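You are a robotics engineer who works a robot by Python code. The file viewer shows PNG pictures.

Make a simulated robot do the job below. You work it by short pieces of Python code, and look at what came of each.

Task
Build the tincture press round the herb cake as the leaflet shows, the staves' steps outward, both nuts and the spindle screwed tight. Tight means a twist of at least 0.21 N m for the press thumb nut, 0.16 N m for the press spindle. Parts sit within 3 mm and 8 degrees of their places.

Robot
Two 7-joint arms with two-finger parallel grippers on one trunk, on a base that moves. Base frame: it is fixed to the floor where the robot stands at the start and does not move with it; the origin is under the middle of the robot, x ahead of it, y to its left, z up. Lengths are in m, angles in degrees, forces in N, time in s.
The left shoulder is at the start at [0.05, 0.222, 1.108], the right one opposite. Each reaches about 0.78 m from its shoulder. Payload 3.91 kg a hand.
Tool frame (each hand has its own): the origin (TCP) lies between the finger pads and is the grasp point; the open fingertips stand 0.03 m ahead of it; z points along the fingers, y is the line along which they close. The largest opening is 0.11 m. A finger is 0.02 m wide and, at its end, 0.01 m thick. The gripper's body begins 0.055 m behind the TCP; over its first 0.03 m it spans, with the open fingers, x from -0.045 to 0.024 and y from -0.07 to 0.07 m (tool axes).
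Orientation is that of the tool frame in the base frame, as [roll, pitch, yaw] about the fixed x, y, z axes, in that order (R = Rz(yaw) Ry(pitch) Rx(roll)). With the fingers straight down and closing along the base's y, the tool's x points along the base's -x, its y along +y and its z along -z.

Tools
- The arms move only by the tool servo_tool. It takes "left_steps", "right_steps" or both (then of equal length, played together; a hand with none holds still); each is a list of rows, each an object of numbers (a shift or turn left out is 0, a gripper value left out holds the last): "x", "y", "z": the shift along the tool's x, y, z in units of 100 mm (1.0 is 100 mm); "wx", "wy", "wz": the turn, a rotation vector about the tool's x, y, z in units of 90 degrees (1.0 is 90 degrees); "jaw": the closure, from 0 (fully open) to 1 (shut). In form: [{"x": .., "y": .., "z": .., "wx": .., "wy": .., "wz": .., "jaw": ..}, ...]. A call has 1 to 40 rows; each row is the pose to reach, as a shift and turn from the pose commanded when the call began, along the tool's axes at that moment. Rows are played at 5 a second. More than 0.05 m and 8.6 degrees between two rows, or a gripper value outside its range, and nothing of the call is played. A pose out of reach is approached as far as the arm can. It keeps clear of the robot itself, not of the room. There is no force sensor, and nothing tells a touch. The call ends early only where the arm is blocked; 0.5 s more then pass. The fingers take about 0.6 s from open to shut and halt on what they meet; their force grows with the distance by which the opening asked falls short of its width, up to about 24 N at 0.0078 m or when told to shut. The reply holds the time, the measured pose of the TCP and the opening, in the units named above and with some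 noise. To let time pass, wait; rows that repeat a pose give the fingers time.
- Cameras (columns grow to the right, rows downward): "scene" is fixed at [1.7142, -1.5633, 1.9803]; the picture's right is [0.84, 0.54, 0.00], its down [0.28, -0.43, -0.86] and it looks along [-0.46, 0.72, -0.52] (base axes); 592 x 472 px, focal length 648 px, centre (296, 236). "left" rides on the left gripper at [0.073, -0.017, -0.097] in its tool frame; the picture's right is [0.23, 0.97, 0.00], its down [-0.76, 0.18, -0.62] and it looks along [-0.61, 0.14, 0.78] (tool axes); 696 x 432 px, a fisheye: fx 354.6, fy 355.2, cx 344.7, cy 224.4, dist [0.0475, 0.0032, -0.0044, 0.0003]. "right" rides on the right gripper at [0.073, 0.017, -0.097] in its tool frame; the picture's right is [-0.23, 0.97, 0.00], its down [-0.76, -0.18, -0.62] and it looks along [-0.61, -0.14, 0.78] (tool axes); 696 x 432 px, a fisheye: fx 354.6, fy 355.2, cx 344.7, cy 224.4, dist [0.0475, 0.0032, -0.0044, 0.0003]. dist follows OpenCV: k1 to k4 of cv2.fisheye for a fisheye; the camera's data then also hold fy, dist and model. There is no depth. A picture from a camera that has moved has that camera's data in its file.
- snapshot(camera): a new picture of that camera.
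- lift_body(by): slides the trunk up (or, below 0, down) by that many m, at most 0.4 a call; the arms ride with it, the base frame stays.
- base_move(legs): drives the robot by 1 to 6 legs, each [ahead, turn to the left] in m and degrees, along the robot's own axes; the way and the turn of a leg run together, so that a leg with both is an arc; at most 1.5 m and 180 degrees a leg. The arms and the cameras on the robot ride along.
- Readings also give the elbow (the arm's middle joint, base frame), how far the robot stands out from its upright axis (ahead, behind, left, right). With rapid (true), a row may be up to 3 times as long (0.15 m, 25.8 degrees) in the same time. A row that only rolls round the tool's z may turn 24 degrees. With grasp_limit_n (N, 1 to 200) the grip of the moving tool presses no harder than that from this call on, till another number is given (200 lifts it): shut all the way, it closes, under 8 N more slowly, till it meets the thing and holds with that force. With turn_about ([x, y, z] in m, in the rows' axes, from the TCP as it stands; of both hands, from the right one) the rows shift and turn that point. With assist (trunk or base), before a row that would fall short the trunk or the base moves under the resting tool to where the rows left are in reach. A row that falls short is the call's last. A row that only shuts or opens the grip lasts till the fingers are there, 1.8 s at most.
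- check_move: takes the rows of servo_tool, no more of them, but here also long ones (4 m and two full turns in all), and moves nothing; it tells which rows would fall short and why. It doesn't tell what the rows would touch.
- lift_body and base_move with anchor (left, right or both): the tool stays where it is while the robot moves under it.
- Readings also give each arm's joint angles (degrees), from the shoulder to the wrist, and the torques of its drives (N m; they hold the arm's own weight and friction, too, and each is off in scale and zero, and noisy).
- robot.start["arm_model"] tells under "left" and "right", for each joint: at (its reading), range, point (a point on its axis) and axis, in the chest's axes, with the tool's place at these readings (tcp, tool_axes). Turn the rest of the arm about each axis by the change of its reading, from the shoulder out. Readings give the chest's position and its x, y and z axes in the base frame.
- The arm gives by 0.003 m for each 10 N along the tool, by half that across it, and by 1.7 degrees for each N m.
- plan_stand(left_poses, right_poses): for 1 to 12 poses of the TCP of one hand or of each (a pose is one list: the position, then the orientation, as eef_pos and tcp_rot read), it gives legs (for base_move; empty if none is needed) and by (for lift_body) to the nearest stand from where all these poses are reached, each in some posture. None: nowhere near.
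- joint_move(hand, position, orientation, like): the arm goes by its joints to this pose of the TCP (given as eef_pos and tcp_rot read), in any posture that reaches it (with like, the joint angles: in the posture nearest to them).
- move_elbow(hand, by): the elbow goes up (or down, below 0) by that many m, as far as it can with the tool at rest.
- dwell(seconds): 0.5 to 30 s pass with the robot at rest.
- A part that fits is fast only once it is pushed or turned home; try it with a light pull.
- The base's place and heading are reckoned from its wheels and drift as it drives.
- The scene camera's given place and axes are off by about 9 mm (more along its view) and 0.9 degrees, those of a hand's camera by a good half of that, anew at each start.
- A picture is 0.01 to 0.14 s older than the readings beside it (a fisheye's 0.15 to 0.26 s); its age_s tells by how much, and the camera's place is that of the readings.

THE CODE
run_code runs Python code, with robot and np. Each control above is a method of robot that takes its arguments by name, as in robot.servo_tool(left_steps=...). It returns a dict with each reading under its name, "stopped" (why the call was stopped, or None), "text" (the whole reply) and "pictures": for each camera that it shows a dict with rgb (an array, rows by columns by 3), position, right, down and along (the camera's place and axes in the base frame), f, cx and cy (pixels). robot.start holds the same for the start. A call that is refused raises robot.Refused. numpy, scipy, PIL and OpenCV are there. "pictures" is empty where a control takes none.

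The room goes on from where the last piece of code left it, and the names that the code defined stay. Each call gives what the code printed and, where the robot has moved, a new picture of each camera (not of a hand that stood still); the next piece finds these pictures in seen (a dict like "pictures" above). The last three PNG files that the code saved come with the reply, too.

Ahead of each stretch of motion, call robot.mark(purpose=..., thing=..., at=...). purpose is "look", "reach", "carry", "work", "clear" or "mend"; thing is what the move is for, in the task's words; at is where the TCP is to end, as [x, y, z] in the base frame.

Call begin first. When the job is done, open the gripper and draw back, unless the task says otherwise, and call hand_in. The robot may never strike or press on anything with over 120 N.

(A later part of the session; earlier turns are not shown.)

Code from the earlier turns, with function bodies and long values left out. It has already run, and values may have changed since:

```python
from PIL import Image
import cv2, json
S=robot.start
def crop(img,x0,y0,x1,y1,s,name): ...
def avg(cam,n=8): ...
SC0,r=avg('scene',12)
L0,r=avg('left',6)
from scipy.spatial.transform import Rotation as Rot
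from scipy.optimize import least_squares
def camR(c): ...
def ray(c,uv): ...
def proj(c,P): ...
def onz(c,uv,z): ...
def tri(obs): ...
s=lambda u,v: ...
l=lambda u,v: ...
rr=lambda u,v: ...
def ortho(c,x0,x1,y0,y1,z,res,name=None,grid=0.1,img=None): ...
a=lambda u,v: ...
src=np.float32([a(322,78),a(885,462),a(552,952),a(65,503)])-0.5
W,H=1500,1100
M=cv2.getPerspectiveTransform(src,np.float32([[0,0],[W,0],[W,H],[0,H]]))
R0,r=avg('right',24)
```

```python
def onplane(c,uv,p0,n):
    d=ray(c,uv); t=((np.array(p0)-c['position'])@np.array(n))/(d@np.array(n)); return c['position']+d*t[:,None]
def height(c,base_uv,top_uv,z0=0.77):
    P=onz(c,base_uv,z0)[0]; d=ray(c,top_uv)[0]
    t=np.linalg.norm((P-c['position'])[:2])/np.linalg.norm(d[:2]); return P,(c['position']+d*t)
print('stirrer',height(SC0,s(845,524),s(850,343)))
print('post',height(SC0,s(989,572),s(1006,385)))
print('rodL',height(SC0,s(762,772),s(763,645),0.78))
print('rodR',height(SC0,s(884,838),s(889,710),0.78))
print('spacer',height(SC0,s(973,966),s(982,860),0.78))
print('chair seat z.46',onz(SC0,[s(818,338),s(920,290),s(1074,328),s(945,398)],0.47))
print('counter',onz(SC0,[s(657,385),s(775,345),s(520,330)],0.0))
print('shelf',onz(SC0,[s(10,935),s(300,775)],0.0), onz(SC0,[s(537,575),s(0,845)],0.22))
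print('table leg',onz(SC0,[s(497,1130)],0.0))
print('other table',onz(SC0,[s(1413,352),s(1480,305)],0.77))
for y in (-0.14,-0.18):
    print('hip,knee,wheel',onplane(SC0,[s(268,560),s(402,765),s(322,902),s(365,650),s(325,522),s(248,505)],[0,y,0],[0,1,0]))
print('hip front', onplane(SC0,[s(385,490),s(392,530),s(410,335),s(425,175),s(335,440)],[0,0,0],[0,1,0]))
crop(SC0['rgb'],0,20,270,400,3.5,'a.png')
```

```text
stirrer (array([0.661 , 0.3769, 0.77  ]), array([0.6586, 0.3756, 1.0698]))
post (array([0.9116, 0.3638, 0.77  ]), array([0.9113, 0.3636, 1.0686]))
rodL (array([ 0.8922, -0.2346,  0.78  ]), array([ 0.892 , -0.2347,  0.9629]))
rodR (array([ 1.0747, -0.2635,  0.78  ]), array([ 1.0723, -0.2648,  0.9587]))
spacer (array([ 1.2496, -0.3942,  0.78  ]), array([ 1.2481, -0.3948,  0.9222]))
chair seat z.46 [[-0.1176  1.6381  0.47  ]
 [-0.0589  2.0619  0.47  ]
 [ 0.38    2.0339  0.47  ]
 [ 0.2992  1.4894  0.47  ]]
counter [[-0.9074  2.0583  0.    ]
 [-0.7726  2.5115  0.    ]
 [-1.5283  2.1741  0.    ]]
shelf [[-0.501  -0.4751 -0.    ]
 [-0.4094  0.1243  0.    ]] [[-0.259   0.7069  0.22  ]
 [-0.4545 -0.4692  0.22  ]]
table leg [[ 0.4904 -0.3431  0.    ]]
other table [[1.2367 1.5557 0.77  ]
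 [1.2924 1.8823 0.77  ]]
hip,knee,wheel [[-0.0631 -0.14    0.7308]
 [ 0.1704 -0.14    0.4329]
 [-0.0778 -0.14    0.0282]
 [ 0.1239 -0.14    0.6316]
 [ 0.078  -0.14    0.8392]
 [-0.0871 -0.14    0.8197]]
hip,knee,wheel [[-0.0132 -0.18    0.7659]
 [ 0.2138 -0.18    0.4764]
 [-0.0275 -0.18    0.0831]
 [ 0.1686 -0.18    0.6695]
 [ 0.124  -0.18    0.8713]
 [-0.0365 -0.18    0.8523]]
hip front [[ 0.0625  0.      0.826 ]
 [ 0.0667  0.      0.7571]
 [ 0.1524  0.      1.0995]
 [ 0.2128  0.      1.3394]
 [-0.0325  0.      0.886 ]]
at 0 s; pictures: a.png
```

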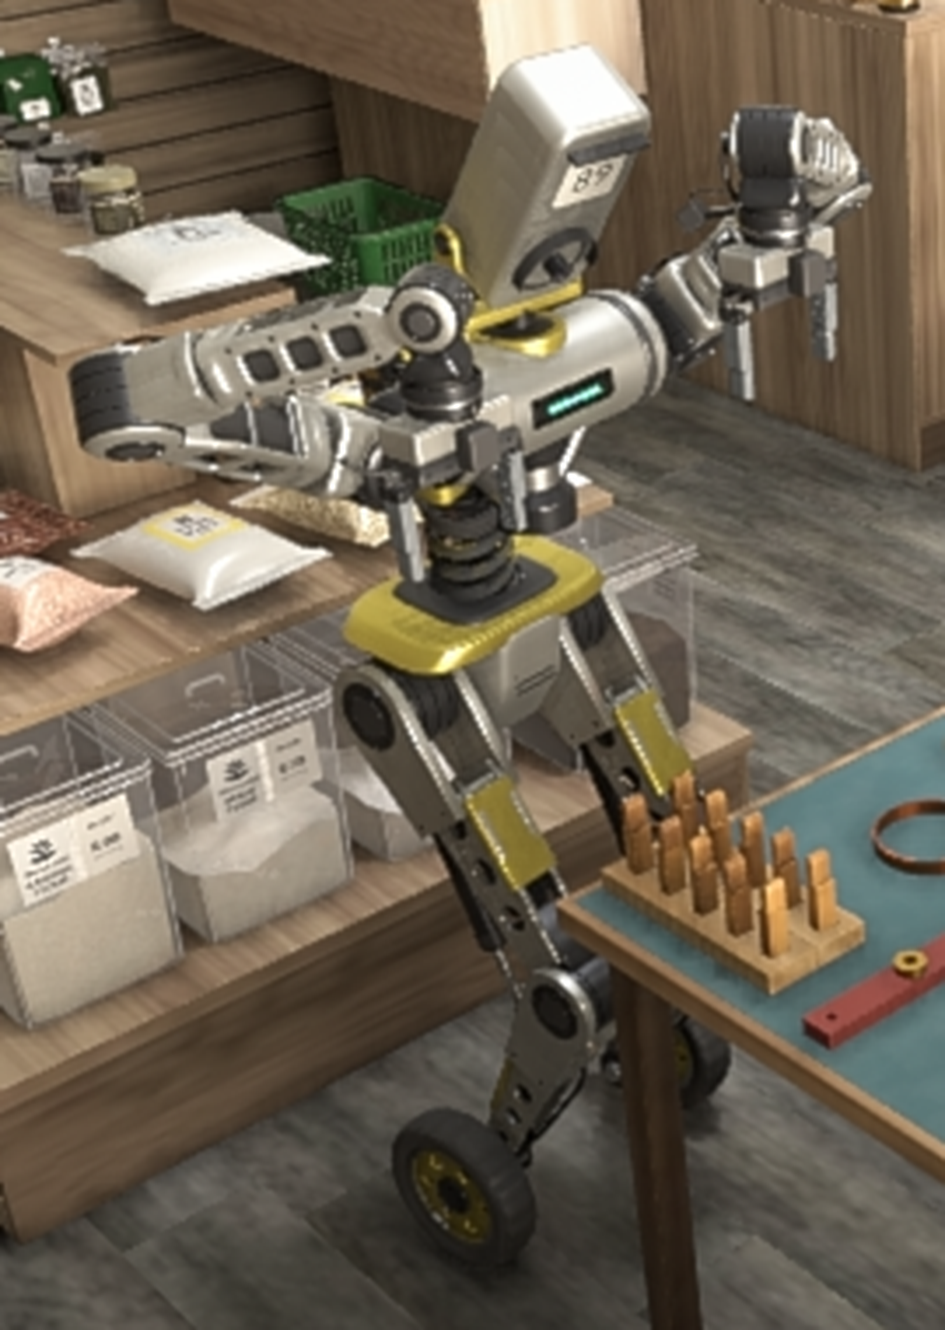

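```python
from scipy.spatial.transform import Slerp
from scipy.interpolate import PchipInterpolator
AM=S['arm_model']
def Rrpy(r): return Rot.from_euler('xyz',r,degrees=True).as_matrix()
def rpy(R): return Rot.from_matrix(R).as_euler('xyz',degrees=True)
def Rax(ax,deg): return Rot.from_rotvec(np.radians(deg)*np.array(ax,float)/np.linalg.norm(ax)).as_matrix()
Rz=lambda d:Rax([0,0,1],d); Ry=lambda d:Rax([0,1,0],d); Rx=lambda d:Rax([1,0,0],d)
RD=np.diag([-1.,1,-1])
def down(yaw,tilt=0,side=0): return Rz(yaw)@Rx(side)@Ry(-tilt)@RD   # yaw: heading of the tool's -x; tilt: fingers lean ahead
def fk(h,q,allp=False):
    m=AM[h]; R=np.eye(3); t=np.zeros(3); pts=[]; axs=[]
    for i in range(7):
        p=np.array(m['point'][i]); a_=np.array(m['axis'][i]); pts.append(R@p+t); axs.append(R@a_)
        Ri=Rax(a_,q[i]-m['at'][i]); t=t+R@(p-Ri@p); R=R@Ri
    P=R@np.array(m['tcp'])+t; T=R@np.array(m['tool_axes']).T
    return (P,T,np.array(pts),np.array(axs)) if allp else (P,T)
def ik(h,P,R,q0,w=0.002):
    rg=np.array(AM[h]['range']); q0=np.clip(np.array(q0,float),rg[:,0]+2.1,rg[:,1]-2.1)
    def f(q):
        p,T=fk(h,q); return np.r_[(p-P)*100,Rot.from_matrix(T@R.T).as_rotvec()*20,(q-q0)*w]
    r_=least_squares(f,q0,bounds=(rg[:,0]+2,rg[:,1]-2)); return r_.x,np.linalg.norm(r_.fun[:3])*10,np.degrees(np.linalg.norm(r_.fun[3:6])/20)
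ST={'r':S}
def meas(h,r=None):
    r=r or ST['r']; return np.array(r[h+'_eef_pos'],float),Rrpy(r[h+'_tcp_rot'])
CMD={h:meas(h) for h in('left','right')}
JAW={'left':0.,'right':0.}
LOG=[]
def jaw_of(w): return float(np.clip(1-w/0.11,0,1))
def show(r,hs=('left','right')):
    print('t',r.get('time'),'stopped',r['stopped'],'base',r['robot x, y, heading'],'chest',r['chest position'])
    for h in hs: print(' ',h,r[h+'_eef_pos'],r[h+'_tcp_rot'],'gap',r[h+'_finger_gap'],'q',r[h+'_joint angles'],'tau',r[h+'_joint torques'],'elb',r[h+'_elbow'])
def path(h,wps,v=0.035,w=7.5,n=None,ease=True,start=None):
    """wps: list of (pos,R,jaw or None[,speed factor]); smooth path through them -> list of (pos,R,jaw)"""
    p0,R0_=start or CMD[h]; Ps=[p0];Rs=[R0_];Js=[JAW[h]];T=[0.]
    for wp in wps:
        p=np.array(wp[0],float) if wp[0] is not None else Ps[-1]; R=wp[1] if wp[1] is not None else Rs[-1]
        j=wp[2] if len(wp)>2 and wp[2] is not None else Js[-1]; sf=wp[3] if len(wp)>3 else 1
        dr=Rot.from_matrix(Rs[-1].T@R).as_rotvec()
        d=max(np.linalg.norm(p-Ps[-1])/v,np.degrees(np.linalg.norm(dr))/w,abs(j-Js[-1])*2,0.3)/sf
        Ps.append(p);Rs.append(R);Js.append(j);T.append(T[-1]+d)
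    T=np.array(T); e=1e-3
    fp=PchipInterpolator(T,np.array(Ps)) if len(T)>2 else (lambda t:np.array([np.interp(t,T,np.array(Ps)[:,i]) for i in range(3)]).T)
    sl=Slerp(T,Rot.from_matrix(np.array(Rs)))
    N=n or int(np.ceil(T[-1]+(1.5 if ease else 0)))
    while True:
        sp=np.ones(N)
        if ease and N>=4: sp[0]=.55; sp[-1]=.35; sp[-2]=.7
        ts=np.clip(np.cumsum(sp)/sp.sum()*T[-1],0,T[-1])
        out=list(zip(fp(ts),sl(ts).as_matrix(),np.interp(ts,T,Js)))
        pp=[(p0,R0_,0)]+out
        ok=all(np.linalg.norm(b[0]-a_[0])<0.049 and np.degrees(Rot.from_matrix(a_[1].T@b[1]).magnitude())<8.5 for a_,b in zip(pp,pp[1:]))
        if ok or n: return out
        N+=1
def rows(h,poses,start=None):
    p0,R0_=start or CMD[h]; out=[]
    for p,R,j in poses:
        d=R0_.T@(p-p0)*10; w=Rot.from_matrix(R0_.T@R).as_rotvec()/(np.pi/2)
        out.append(dict(x=float(d[0]),y=float(d[1]),z=float(d[2]),wx=float(w[0]),wy=float(w[1]),wz=float(w[2]),jaw=float(np.clip(j,0,1))))
    return out
def play(left=None,right=None,quiet=False,**kw):
    P={h:x for h,x in(('left',left),('right',right)) if x}
    N=max(len(x) for x in P.values())
    for h in P: P[h]=list(P[h])+[P[h][-1]]*(N-len(P[h]))
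    for i in range(0,N,40):
        r=robot.servo_tool(**{h+'_steps':rows(h,P[h][i:i+40]) for h in P},**kw)
        ST['r']=r; LOG.append(r)
        for h in P:
            CMD[h]=(P[h][min(i+39,N-1)][0].copy(),P[h][min(i+39,N-1)][1].copy()); JAW[h]=P[h][min(i+39,N-1)][2]
        if r['stopped']:
            print('STOPPED',r['text']); 
            for h in P: CMD[h]=meas(h)
            break
    if not quiet: show(r,tuple(P))
    for h in P:
        p,R=meas(h); 
        if not quiet: print('  err mm',h,np.round((p-CMD[h][0])*1000,1),'deg',np.round(np.degrees(Rot.from_matrix(R@CMD[h][1].T).as_rotvec()),2))
    return r
def chk(left=None,right=None):
    kw={h+'_steps':rows(h,x) for h,x in(('left',left),('right',right)) if x}
    r=robot.check_move(**kw); print(r['text']); return r
for h in('left','right'):
    p,T=fk(h,S[h+'_joint angles']); print(p+S['chest position'],rpy(T))
pl=path('left',[([0.40,0.13,1.27],down(0,38),None)])
print(len(pl)); r=chk(left=pl); print({k:v for k,v in r.items() if k!='text'})
print(ik('left',pl[-1][0]-S['chest position'],pl[-1][1],S['left_joint angles']))
```

```text
[ 0.4023 -0.0128  1.2301] [ 179.9978    0.0259 -179.9681]
[ 0.3116 -0.3448  1.1571] [-179.9905   -0.0501 -179.9265]
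7
every row is in reach
{'stopped': None, 'every row is in reach': '', 'pictures': {}}
(array([ 141.5514,   36.5151,  -88.0126,  101.7236,  -77.1992,   97.5397, -113.7568]), np.float64(0.006596322430828196), np.float64(0.002509866973559658))
at 0 s; pictures: scene
```

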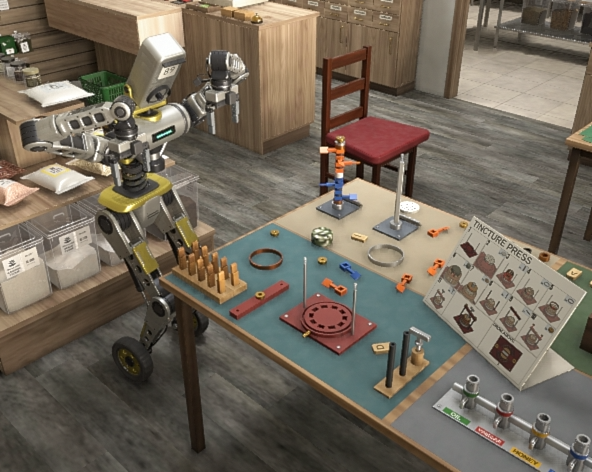

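```python
tgt=[0.44,0.15,1.24]
robot.mark(purpose='look',thing='press follower (hidden behind the leaflet)',at=tgt)
r=play(left=path('left',[(tgt,down(-5,35),None)]))
VIEWS={}
def view(name,cam='left',n=6):
    p,_=avg(cam,n); p['tcp']=meas(cam) if cam!='scene' else None; p['cam']=cam; p['r']={k:v for k,v in ST['r'].items() if k!='pictures'}; VIEWS[name]=p; return p
L1=view('L1',n=10)
crop(L1['rgb'],100,0,600,320,3,'a.png')
ortho(L1,0.5,2.4,-0.8,0.9,0.77,0.0014,'b.png')
```

```text
t 1.9 stopped None base [-0.0043, 0.0013, -0.1] chest [-0.0012, -0.0004, 1.1077]
  left [0.4404, 0.1476, 1.2419] [179.9, 34.6, 175.1] gap 0.1101 q [140.0, 39.4, -95.6, 99.2, -76.2, 89.9, -124.5] tau [9.2, -1.57, 4.08, -3.86, -0.42, -0.3, 0.1] elb [0.2066, 0.3945, 1.2924]
  err mm left [ 0.4 -2.4  1.9] deg [0.12 0.39 0.16]
at 2 s; pictures: scene, left, a.png, b.png
```

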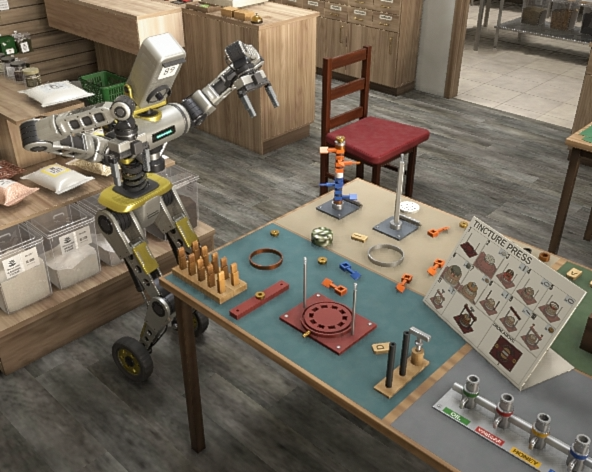

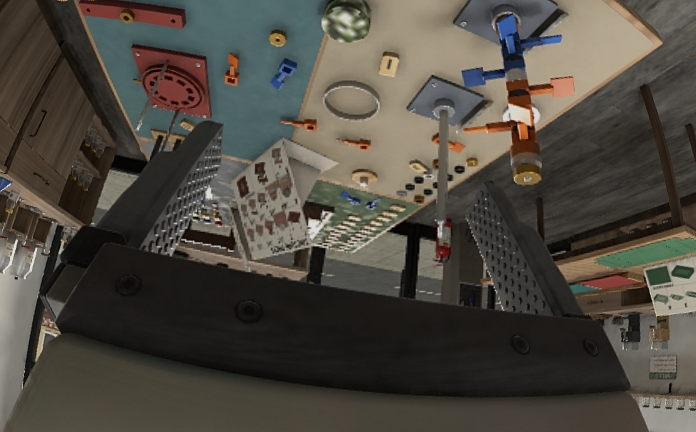

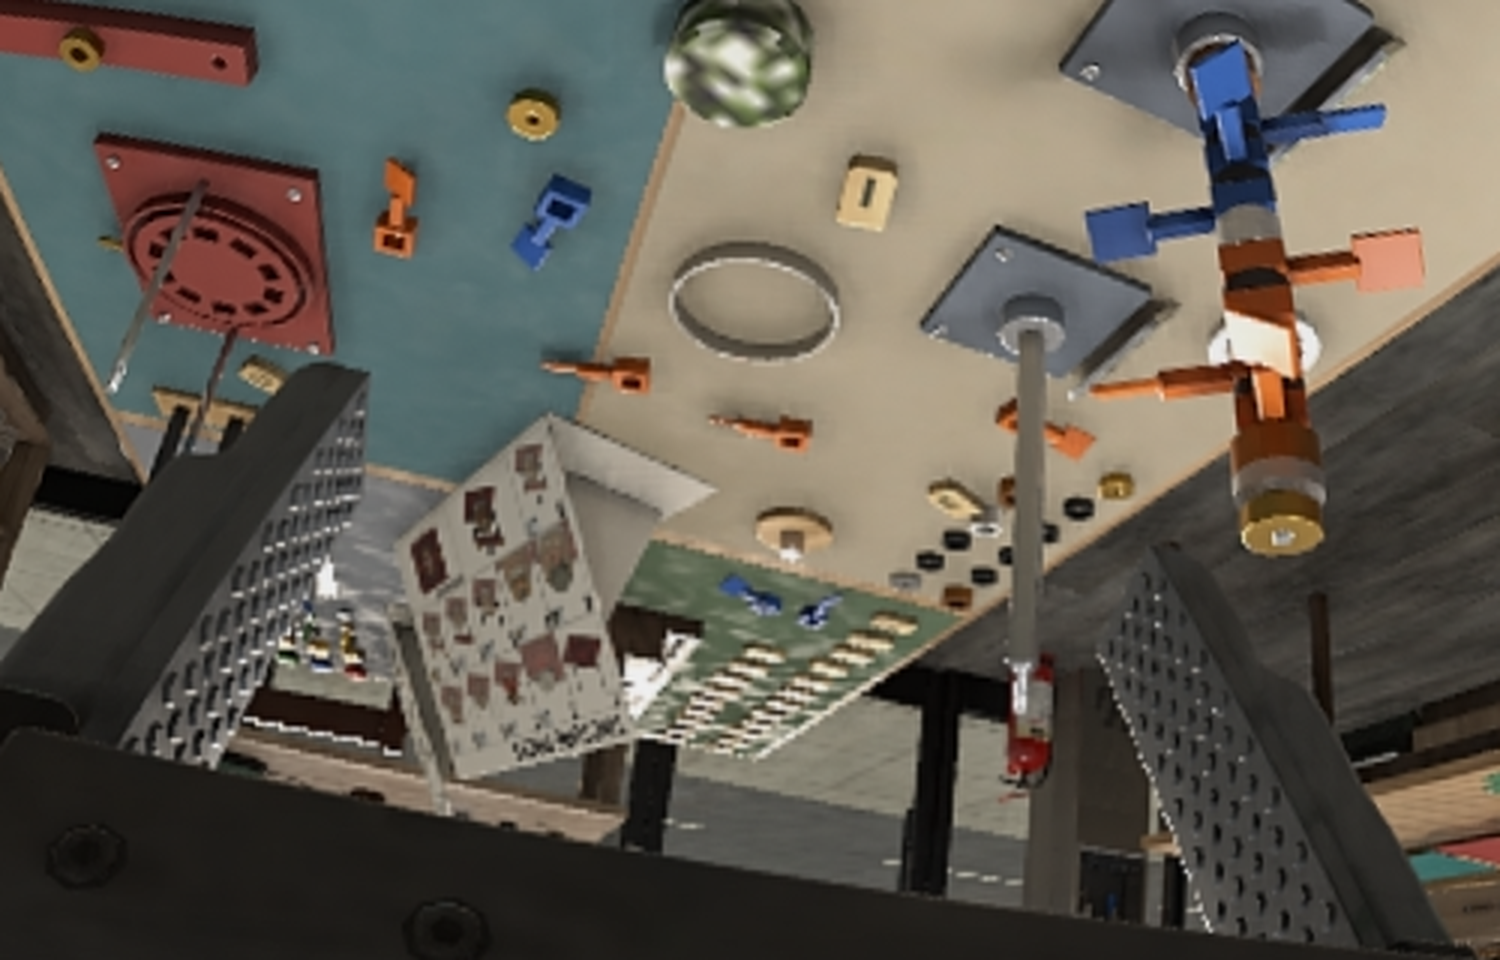

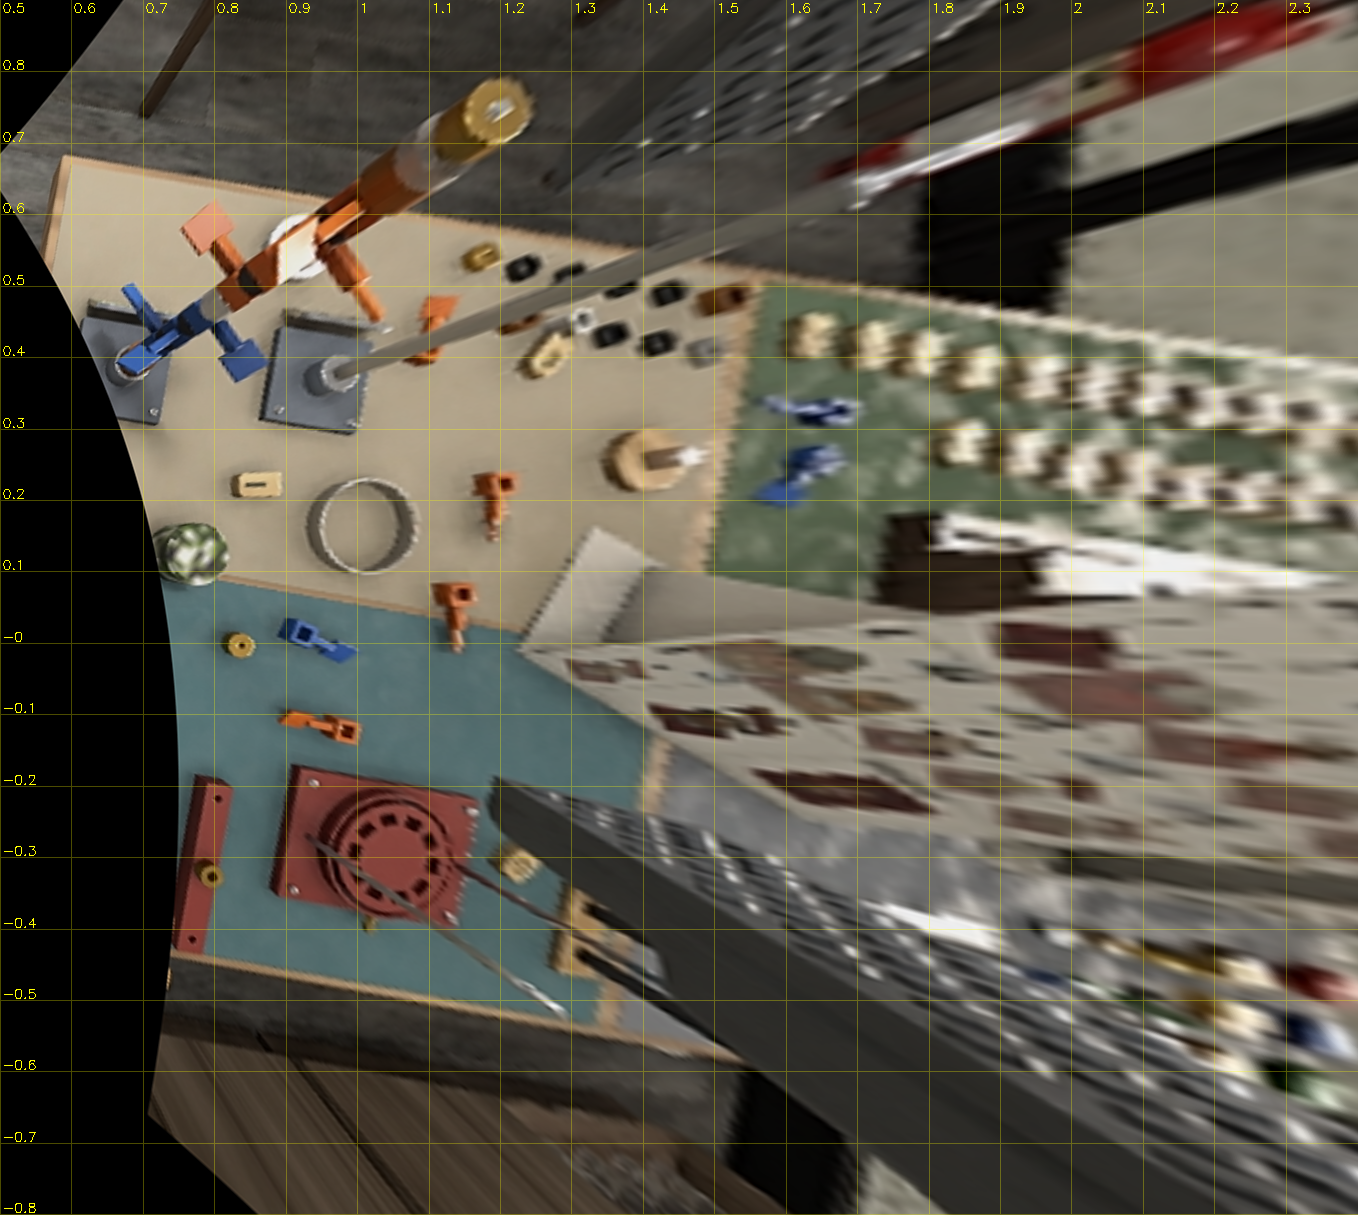

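```python
l1=lambda u,v:(100+u/3,v/3)
VIEWS['SC0']=SC0; VIEWS['L0']=L0; VIEWS['R0']=R0
SC0['cam']='scene';L0['cam']='left';R0['cam']='right'
OB={'nut1':{'SC0':s(686,580),'L0':l(729,360),'R0':rr(1010,299)},
'nut2':{'SC0':s(806,650),'L0':l(565,629),'L1':l1(533,119)},
'mat':{'SC0':s(682,558),'L0':l(868,291),'R0':rr(1123,155)},
'cNW':{'SC0':s(895,445),'L0':l(1366,556),'L1':(662,42)},
'cSW':{'SC0':s(398,695),'R0':rr(50,105)},
'scrNW':{'SC0':s(795,738),'L0':l(330,674),'L1':l1(294,195)},
'scrSW':{'SC0':s(716,790),'L1':l1(113,162)},
'scrNE':{'SC0':s(924,810),'L1':l1(314,349)},
'scrSE':{'SC0':s(846,868),'L1':l1(163,319)},
'bh1':{'SC0':s(593,776),'L0':l(78,469)},
'bh2':{'SC0':s(704,711),'L0':l(307,549),'L1':l1(219,62)},
'bn':{'SC0':s(650,736),'L1':l1(79,52)},
'rodL':{'SC0':s(763,645),'L1':l1(113,388)},
'stir':{'SC0':s(850,345),'L1':l1(1282,538)},
'leafBL':{'SC0':a(65,503),'L1':l1(551,413)},
'leafTL':{'SC0':a(322,78),'L1':l1(634,740)},
'leafTR':{'SC0':a(885,462),'L1':l1(455,778)},
'leafBR':{'SC0':a(552,952),'L1':l1(395,545)},
'pscr':{'SC0':(290+437/5,120+537/5),'L0':l(910,732),'L1':l1(1004,254),'R0':rr(1197,627)},
'nut3':{'SC0':s(1158,560),'L1':l1(1116,487),'R0':rr(1254,793)},
'ring':{'SC0':s(965,634),'L1':l1(755,309)},
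'brown':{'SC0':s(1361,638),'L1':l1(958,600),'R0':rr(1088,995)},
}
def adj(c,x):
    M=camR(c); c2=dict(c); c2['position']=c['position']+M@x[:3]; M2=M@Rot.from_rotvec(x[3:6]).as_matrix()
    c2['right'],c2['down'],c2['along']=M2.T; return c2
names=list(OB); P0=np.array([tri([(VIEWS[k],uv) for k,uv in OB[n].items()])[0] for n in names])
cams=['scene','left','right']
def res(x):
    C={k:adj(v,x[cams.index(v['cam'])*6:][:6]) for k,v in VIEWS.items()}; P=x[18:].reshape(-1,3); o=[]
    for n,p in zip(names,P):
        for k,uv in OB[n].items(): o+=list((proj(C[k],p)[0]-uv)/0.5)
    o+=list(x[:3]/0.007)+list(x[3:6]/np.radians(.6))+list(x[6:9]/.003)+list(x[9:12]/np.radians(.35))+list(x[12:15]/.003)+list(x[15:18]/np.radians(.35))
    return np.array(o)
sol=least_squares(res,np.r_[np.zeros(18),P0.ravel()],loss='soft_l1'); x=sol.x
for i,c in enumerate(cams): print(c,x[i*6:i*6+3]*1000,np.degrees(x[i*6+3:i*6+6]))
C={k:adj(v,x[cams.index(v['cam'])*6:][:6]) for k,v in VIEWS.items()}
PT=dict(zip(names,x[18:].reshape(-1,3)))
for n in names: print(n,PT[n],[np.round(proj(C[k],PT[n])[0]-uv,1) for k,uv in OB[n].items()])
XC0=x[:18].copy()
```

```text
scene [ 11.0913 -11.0335 -13.2803] [ 0.1772 -1.0723 -0.4074]
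left [-5.3514  2.843  -8.344 ] [ 0.7011 -0.2223 -0.816 ]
right [ 1.0312 -0.9623 -4.4243] [-0.1342  0.4229  0.474 ]
nut1 [0.5451 0.0533 0.8141] [array([0. , 0.1]), array([ 0. , -0.1]), array([0. , 0.1])]
nut2 [ 0.7844 -0.0052  0.8127] [array([ 0.2, -0. ]), array([0.1, 0.2]), array([-0.2, -0.3])]
mat [0.4855 0.126  0.7965] [array([0. , 0.1]), array([-0.2,  0.1]), array([ 0.2, -0.2])]
cNW [0.5606 0.6358 0.7945] [array([-0.5,  0.6]), array([-0.2,  0.1]), array([0.2, 0.1])]
cSW [ 0.3871 -0.3702  0.7981] [array([-0.,  0.]), array([0., 0.])]
scrNW [ 0.8793 -0.1843  0.8146] [array([0.1, 0.1]), array([ 0.4, -0.1]), array([-0.4,  0.1])]
scrSW [ 0.8558 -0.3231  0.8143] [array([-0.2,  0. ]), array([0.1, 0.1])]
scrNE [ 1.0787 -0.2187  0.8146] [array([ 0.6, -0.2]), array([-0.3, -0.4])]
scrSE [ 1.0557 -0.3585  0.816 ] [array([ 0.2, -0.1]), array([-0.2, -0.2])]
bh1 [ 0.7222 -0.3866  0.8188] [array([-0.3,  0. ]), array([0.1, 0.1])]
bh2 [ 0.754  -0.2027  0.8167] [array([-0.4,  0.2]), array([0.2, 0.1]), array([-0.1,  0.1])]
bn [ 0.7373 -0.2937  0.827 ] [array([-0.4,  0. ]), array([0.2, 0.1])]
rodL [ 0.8759 -0.2522  0.9866] [array([ 0.1, -0. ]), array([-0.1, -0.1])]
stir [0.632  0.3521 1.095 ] [array([ 0.2, -0.9]), array([-0.1, -0.1])]
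leafBL [ 1.1532 -0.0135  0.8018] [array([ 0.2, -0.2]), array([-0.1, -0.2])]
leafTL [1.2318 0.1114 1.0662] [array([ 0.1, -0.1]), array([-0. , -0.1])]
leafTR [ 1.5976 -0.1064  1.0656] [array([-0.1,  0.2]), array([0.1, 0.4])]
leafBR [ 1.5213 -0.2333  0.8049] [array([ 0.2, -0.2]), array([-0.2, -0.5])]
pscr [0.832  0.2984 0.8085] [array([ 0.2, -0.4]), array([0.1, 0.6]), array([-0.2, -0.2]), array([-0.1, -0.6])]
nut3 [1.0837 0.4896 0.8091] [array([-0.1,  0. ]), array([ 0.1, -0. ]), array([-0.1,  0.1])]
ring [0.9416 0.149  0.8109] [array([-0.1,  0.1]), array([0.1, 0.1])]
brown [1.3916 0.4376 0.8082] [array([-0.2,  0.4]), array([0.3, 0. ]), array([0.1, 0.5])]
at 2 s; pictures: none, as the robot has not moved
```

```python
TO=np.array([0.387,-0.370,0]); TA=-9.9; ZT=0.796
def W(u,v,z=0): return TO+Rz(TA)@np.array([u,v,0])+np.array([0,0,z])
def UV(p): return (np.atleast_2d(p)-TO)@Rz(TA)
def totable(c):
    c2=dict(c); c2['position']=UV(c['position'])[0]
    for k in('right','down','along'): c2[k]=c[k]@Rz(TA)
    return c2
for n in names: print(n,UV(PT[n])[0])
cs=C['SC0']
print('chair',UV(onz(cs,[s(818,338),s(920,290),s(1074,328),s(945,398)],0.47)))
print('shelf',UV(onz(cs,[s(10,935),s(300,775)],0.0)), UV(onz(cs,[s(537,575),s(0,845)],0.22)))
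print('upper shelf',UV(onz(cs,[s(440,405),s(0,575)],0.62)))
print('leg',UV(onz(cs,[s(497,1130)],0.0)),'other table',UV(onz(cs,[s(1413,352),s(1480,305)],ZT)))
print('follower',UV(onz(C['L1'],l1(794,528),ZT+.008)),'disc',UV(onz(cs,s(1024,516),ZT+.004)),'cake',UV(tri([(cs,s(805,578)),(C['L1'],l1(738,72))])[0]))
ortho(totable(C['L1']),-1.0,3.0,-1.5,2.8,0,0.004,'a.png',grid=0.5)
ortho(totable(C['L0']),-1.5,2.0,-1.5,2.8,0,0.004,'b.png',grid=0.5)
ortho(totable(C['R0']),-1.5,2.0,-2,2.3,0,0.004,'c.png',grid=0.5)
```

```text
nut1 [0.083  0.4442 0.8141]
nut2 [0.3288 0.4277 0.8127]
mat [0.0117 0.5056 0.7965]
cNW [-0.002   1.0207  0.7945]
cSW [ 0.0001 -0.0002  0.7981]
scrNW [0.4531 0.2675 0.8146]
scrSW [0.4537 0.1268 0.8143]
scrNE [0.6554 0.2679 0.8146]
scrSE [0.6567 0.1262 0.816 ]
bh1 [0.333  0.0413 0.8188]
bh2 [0.3328 0.2279 0.8167]
bn [0.332  0.1354 0.827 ]
rodL [0.4614 0.2001 0.9866]
stir [0.1172 0.7535 1.095 ]
leafBL [0.6935 0.4829 0.8018]
leafTL [0.7495 0.6195 1.0662]
leafTR [1.1473 0.4678 1.0656]
leafBR [1.0939 0.3296 0.8049]
pscr [0.3235 0.7349 0.8085]
nut3 [0.5385 0.9666 0.8091]
ring [0.4572 0.6066 0.8109]
brown [0.8508 0.9683 0.8082]
chair [[-0.9367  1.8982  0.47  ]
 [-0.9607  2.3332  0.47  ]
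 [-0.5138  2.3861  0.47  ]
 [-0.4885  1.827   0.47  ]]
shelf [[-0.9006 -0.2911 -0.    ]
 [-0.9257  0.3232  0.    ]] [[-0.8917  0.9352  0.22  ]
 [-0.8582 -0.2751  0.22  ]]
upper shelf [[-1.0195  0.8206  0.62  ]
 [-1.0048 -0.1093  0.62  ]]
leg [[0.0638 0.0303 0.    ]] other table [[0.4581 2.0129 0.796 ]
 [0.4504 2.3427 0.796 ]]
follower [[0.7934 0.7496 0.804 ]] disc [[0.3075 0.9585 0.8   ]] cake [[0.2295 0.5332 0.838 ]]
at 2 s; pictures: a.png, b.png, c.png
```

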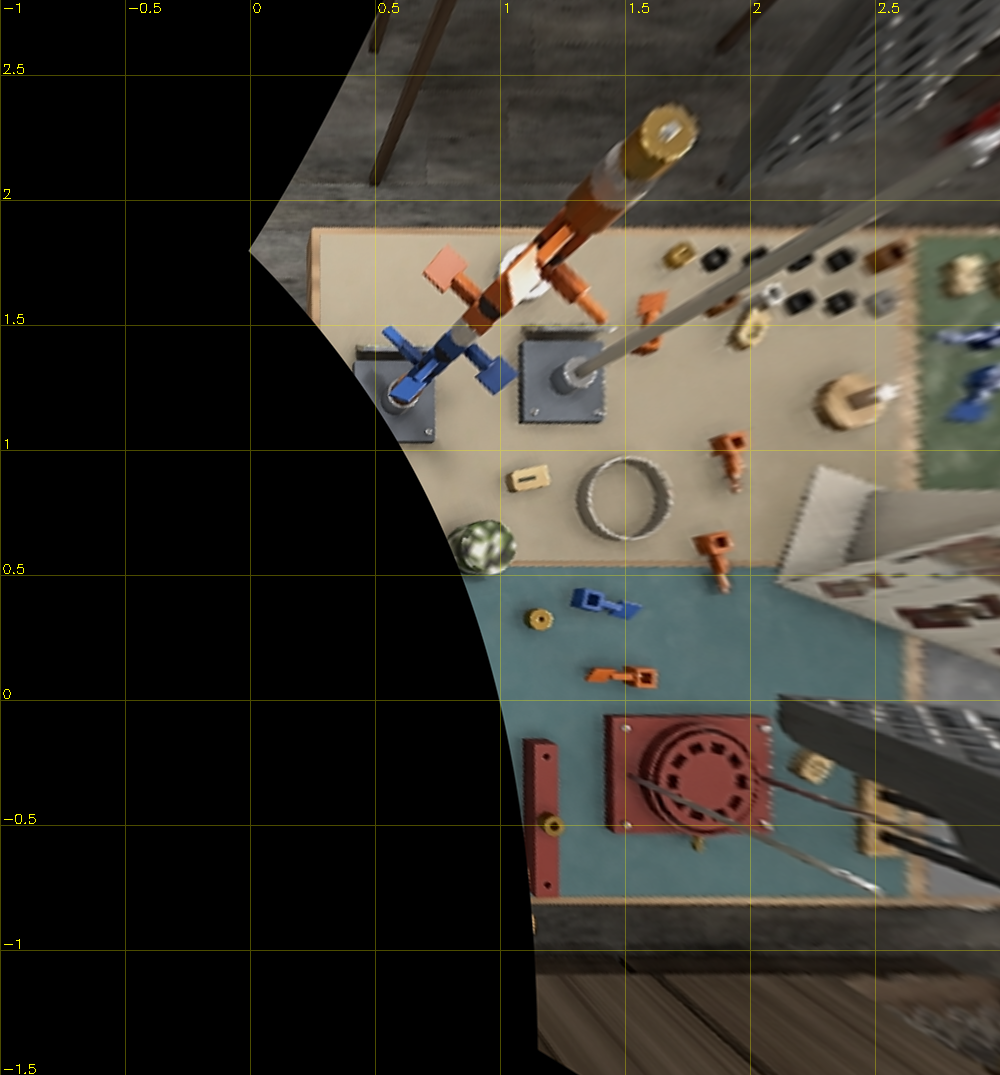

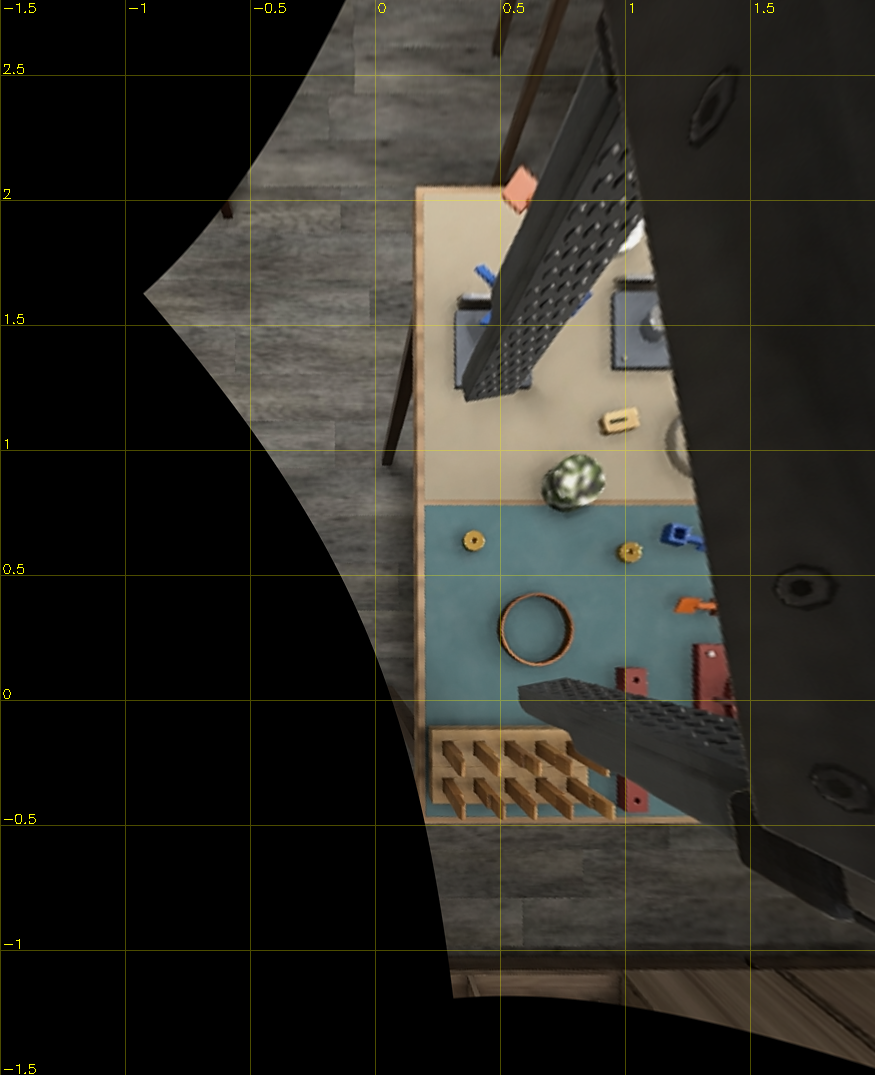

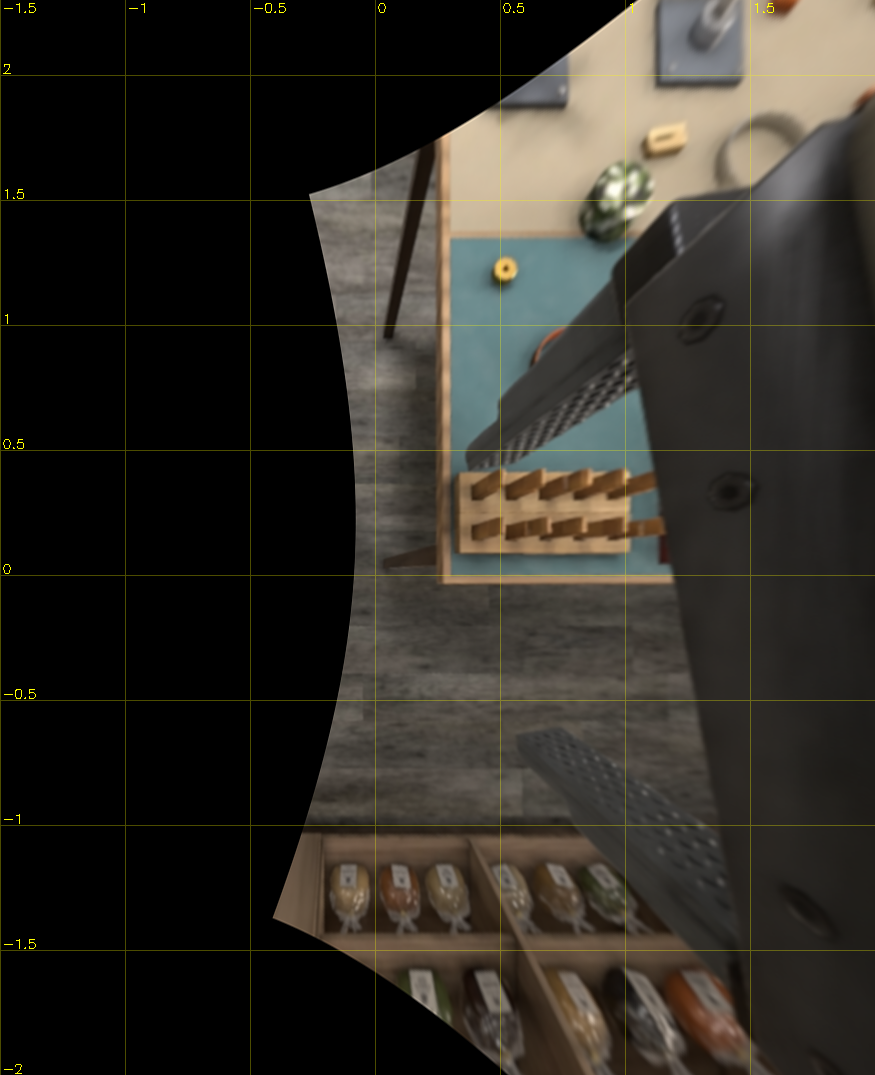

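```python
def base(r=None):
    r=r or ST['r']; return np.array(r['robot x, y, heading'],float)
def base_uv():
    b=base(); p=UV([b[0],b[1],0])[0]; return np.array([p[0],p[1],(b[2]-TA+180)%360-180])
def drive(legs,**kw):
    r=robot.base_move(legs=[[float(a_),float(b_)] for a_,b_ in legs],**kw); ST['r']=r; LOG.append(r)
    for h in CMD: CMD[h]=meas(h)
    show(r); print('table coords',base_uv()); 
    if r['stopped']: print(r['text'])
    return r
print(base_uv())
robot.mark(purpose='reach',thing='press follower',at=[float(v) for v in W(0.793,0.75,0.83)])
r=drive([[0,90-base_uv()[2]],[0.652,0],[0.353,-45]])
```

```text
[-0.4493  0.2985  9.8   ]
t 11.3 stopped None base [0.2933, 0.9348, 35.8] chest [0.2961, 0.9295, 1.1084]
  left [0.5652, 1.3094, 1.24] [180.0, 34.7, -149.2] gap 0.1101 q [139.8, 39.6, -95.4, 99.3, -76.3, 89.8, -124.9] tau [8.56, -1.07, 4.28, -3.52, -0.46, -0.42, 0.04] elb [0.2306, 1.3684, 1.293]
  right [0.7517, 0.8351, 1.1575] [-179.9, 0.0, -143.9] gap 0.1102 q [-3.2, 117.8, 33.9, 108.1, -52.7, 106.3, -147.0] tau [4.85, 8.34, 4.43, -2.79, 0.01, 0.06, 0.0] elb [0.6387, 0.5871, 1.2571]
table coords [-0.3166  1.2693 45.7   ]
at 11 s; pictures: scene, right, left
```

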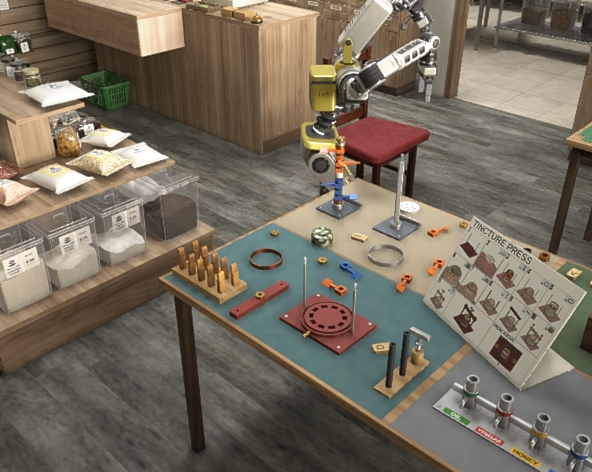

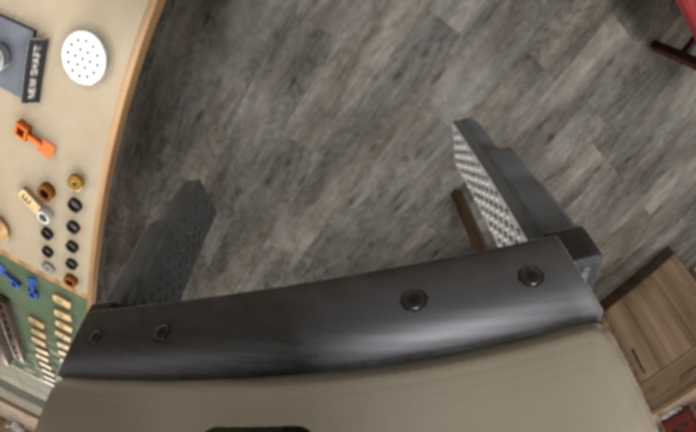

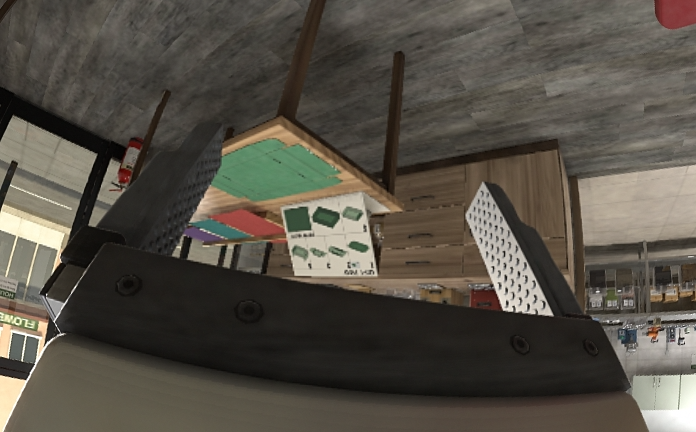

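```python
R1=view('R1','right',10)
c=adj(R1,XC0[12:18])
ortho(totable(c),0.0,1.3,0.6,1.4,ZT,0.001,'a.png',grid=0.1)
sc=avg('scene',4)[0]
crop(sc['rgb'],270,0,470,230,5,'b.png')
print(ST['r']['stands out'])
```

```text
[0.471, 0.293, 0.46, 0.553]
at 11 s; pictures: a.png, b.png
```

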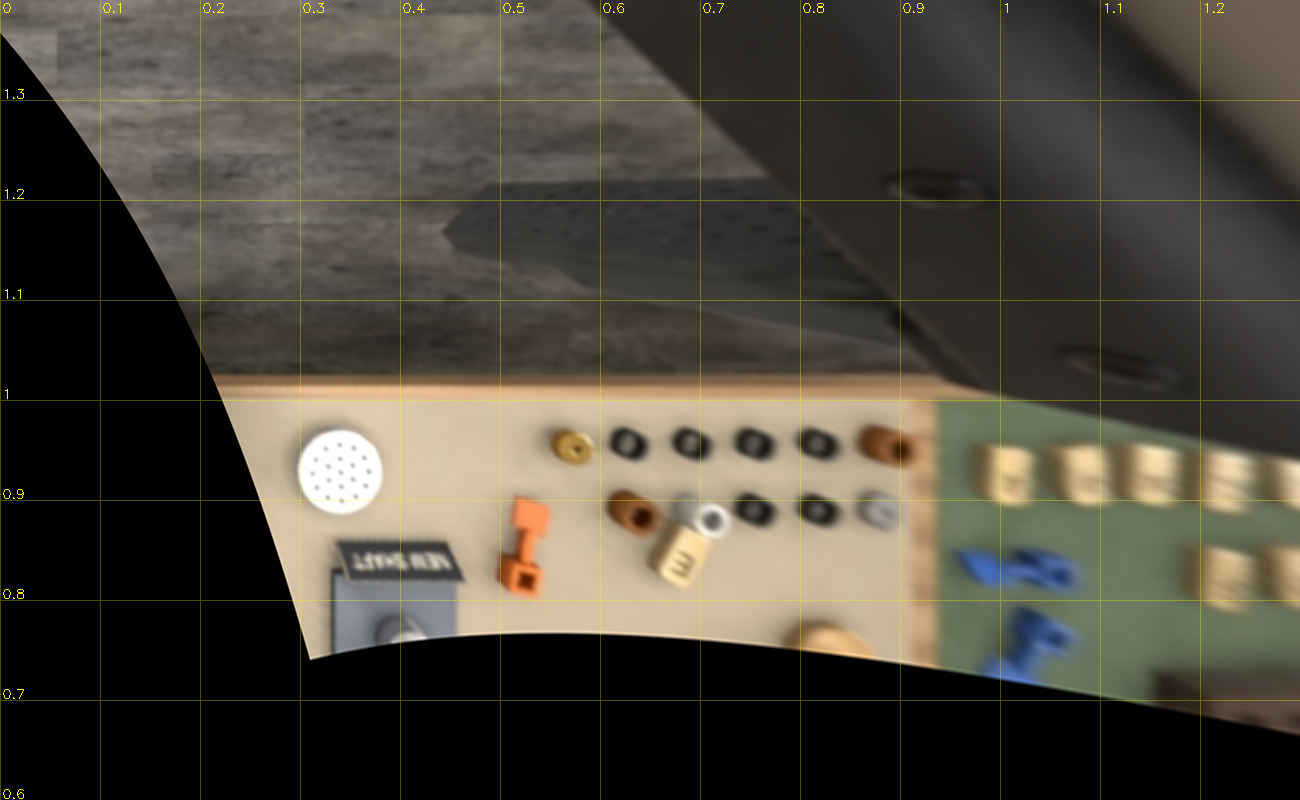

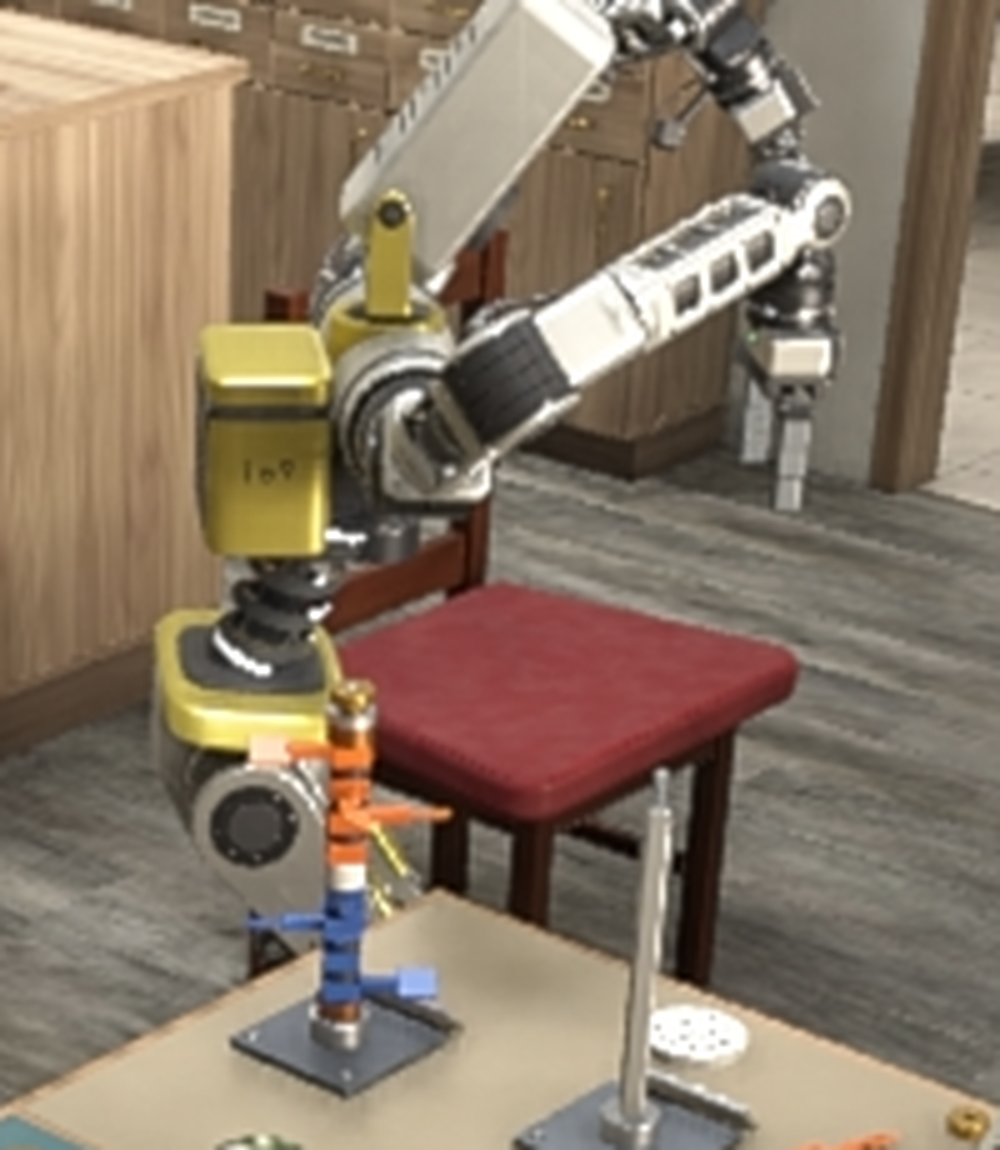

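```python
r=drive([[0.353,-45.7],[0.62,0]])
R2=view('R2','right',10)
ortho(totable(adj(R2,XC0[12:18])),0.5,1.5,0.4,1.2,ZT,0.001,'a.png',grid=0.1)
```

```text
t 17.1 stopped None base [1.2459, 0.9188, -7.8] chest [1.2477, 0.9211, 1.1076]
  left [1.7033, 1.0078, 1.242] [179.9, 34.7, 166.7] gap 0.1101 q [139.8, 39.6, -95.4, 99.4, -76.3, 89.8, -124.9] tau [8.75, -0.96, 4.21, -3.53, -0.44, -0.4, 0.04] elb [1.5081, 1.2868, 1.2912]
  right [1.5089, 0.5355, 1.1584] [-179.9, 0.0, 172.1] gap 0.1102 q [-3.2, 117.8, 33.9, 108.1, -52.7, 106.3, -147.0] tau [5.12, 7.49, 4.42, -2.78, 0.03, 0.02, 0.0] elb [1.2534, 0.4322, 1.257]
table coords [0.6245 1.4173 2.1   ]
at 17 s; pictures: scene, right, left, a.png
```

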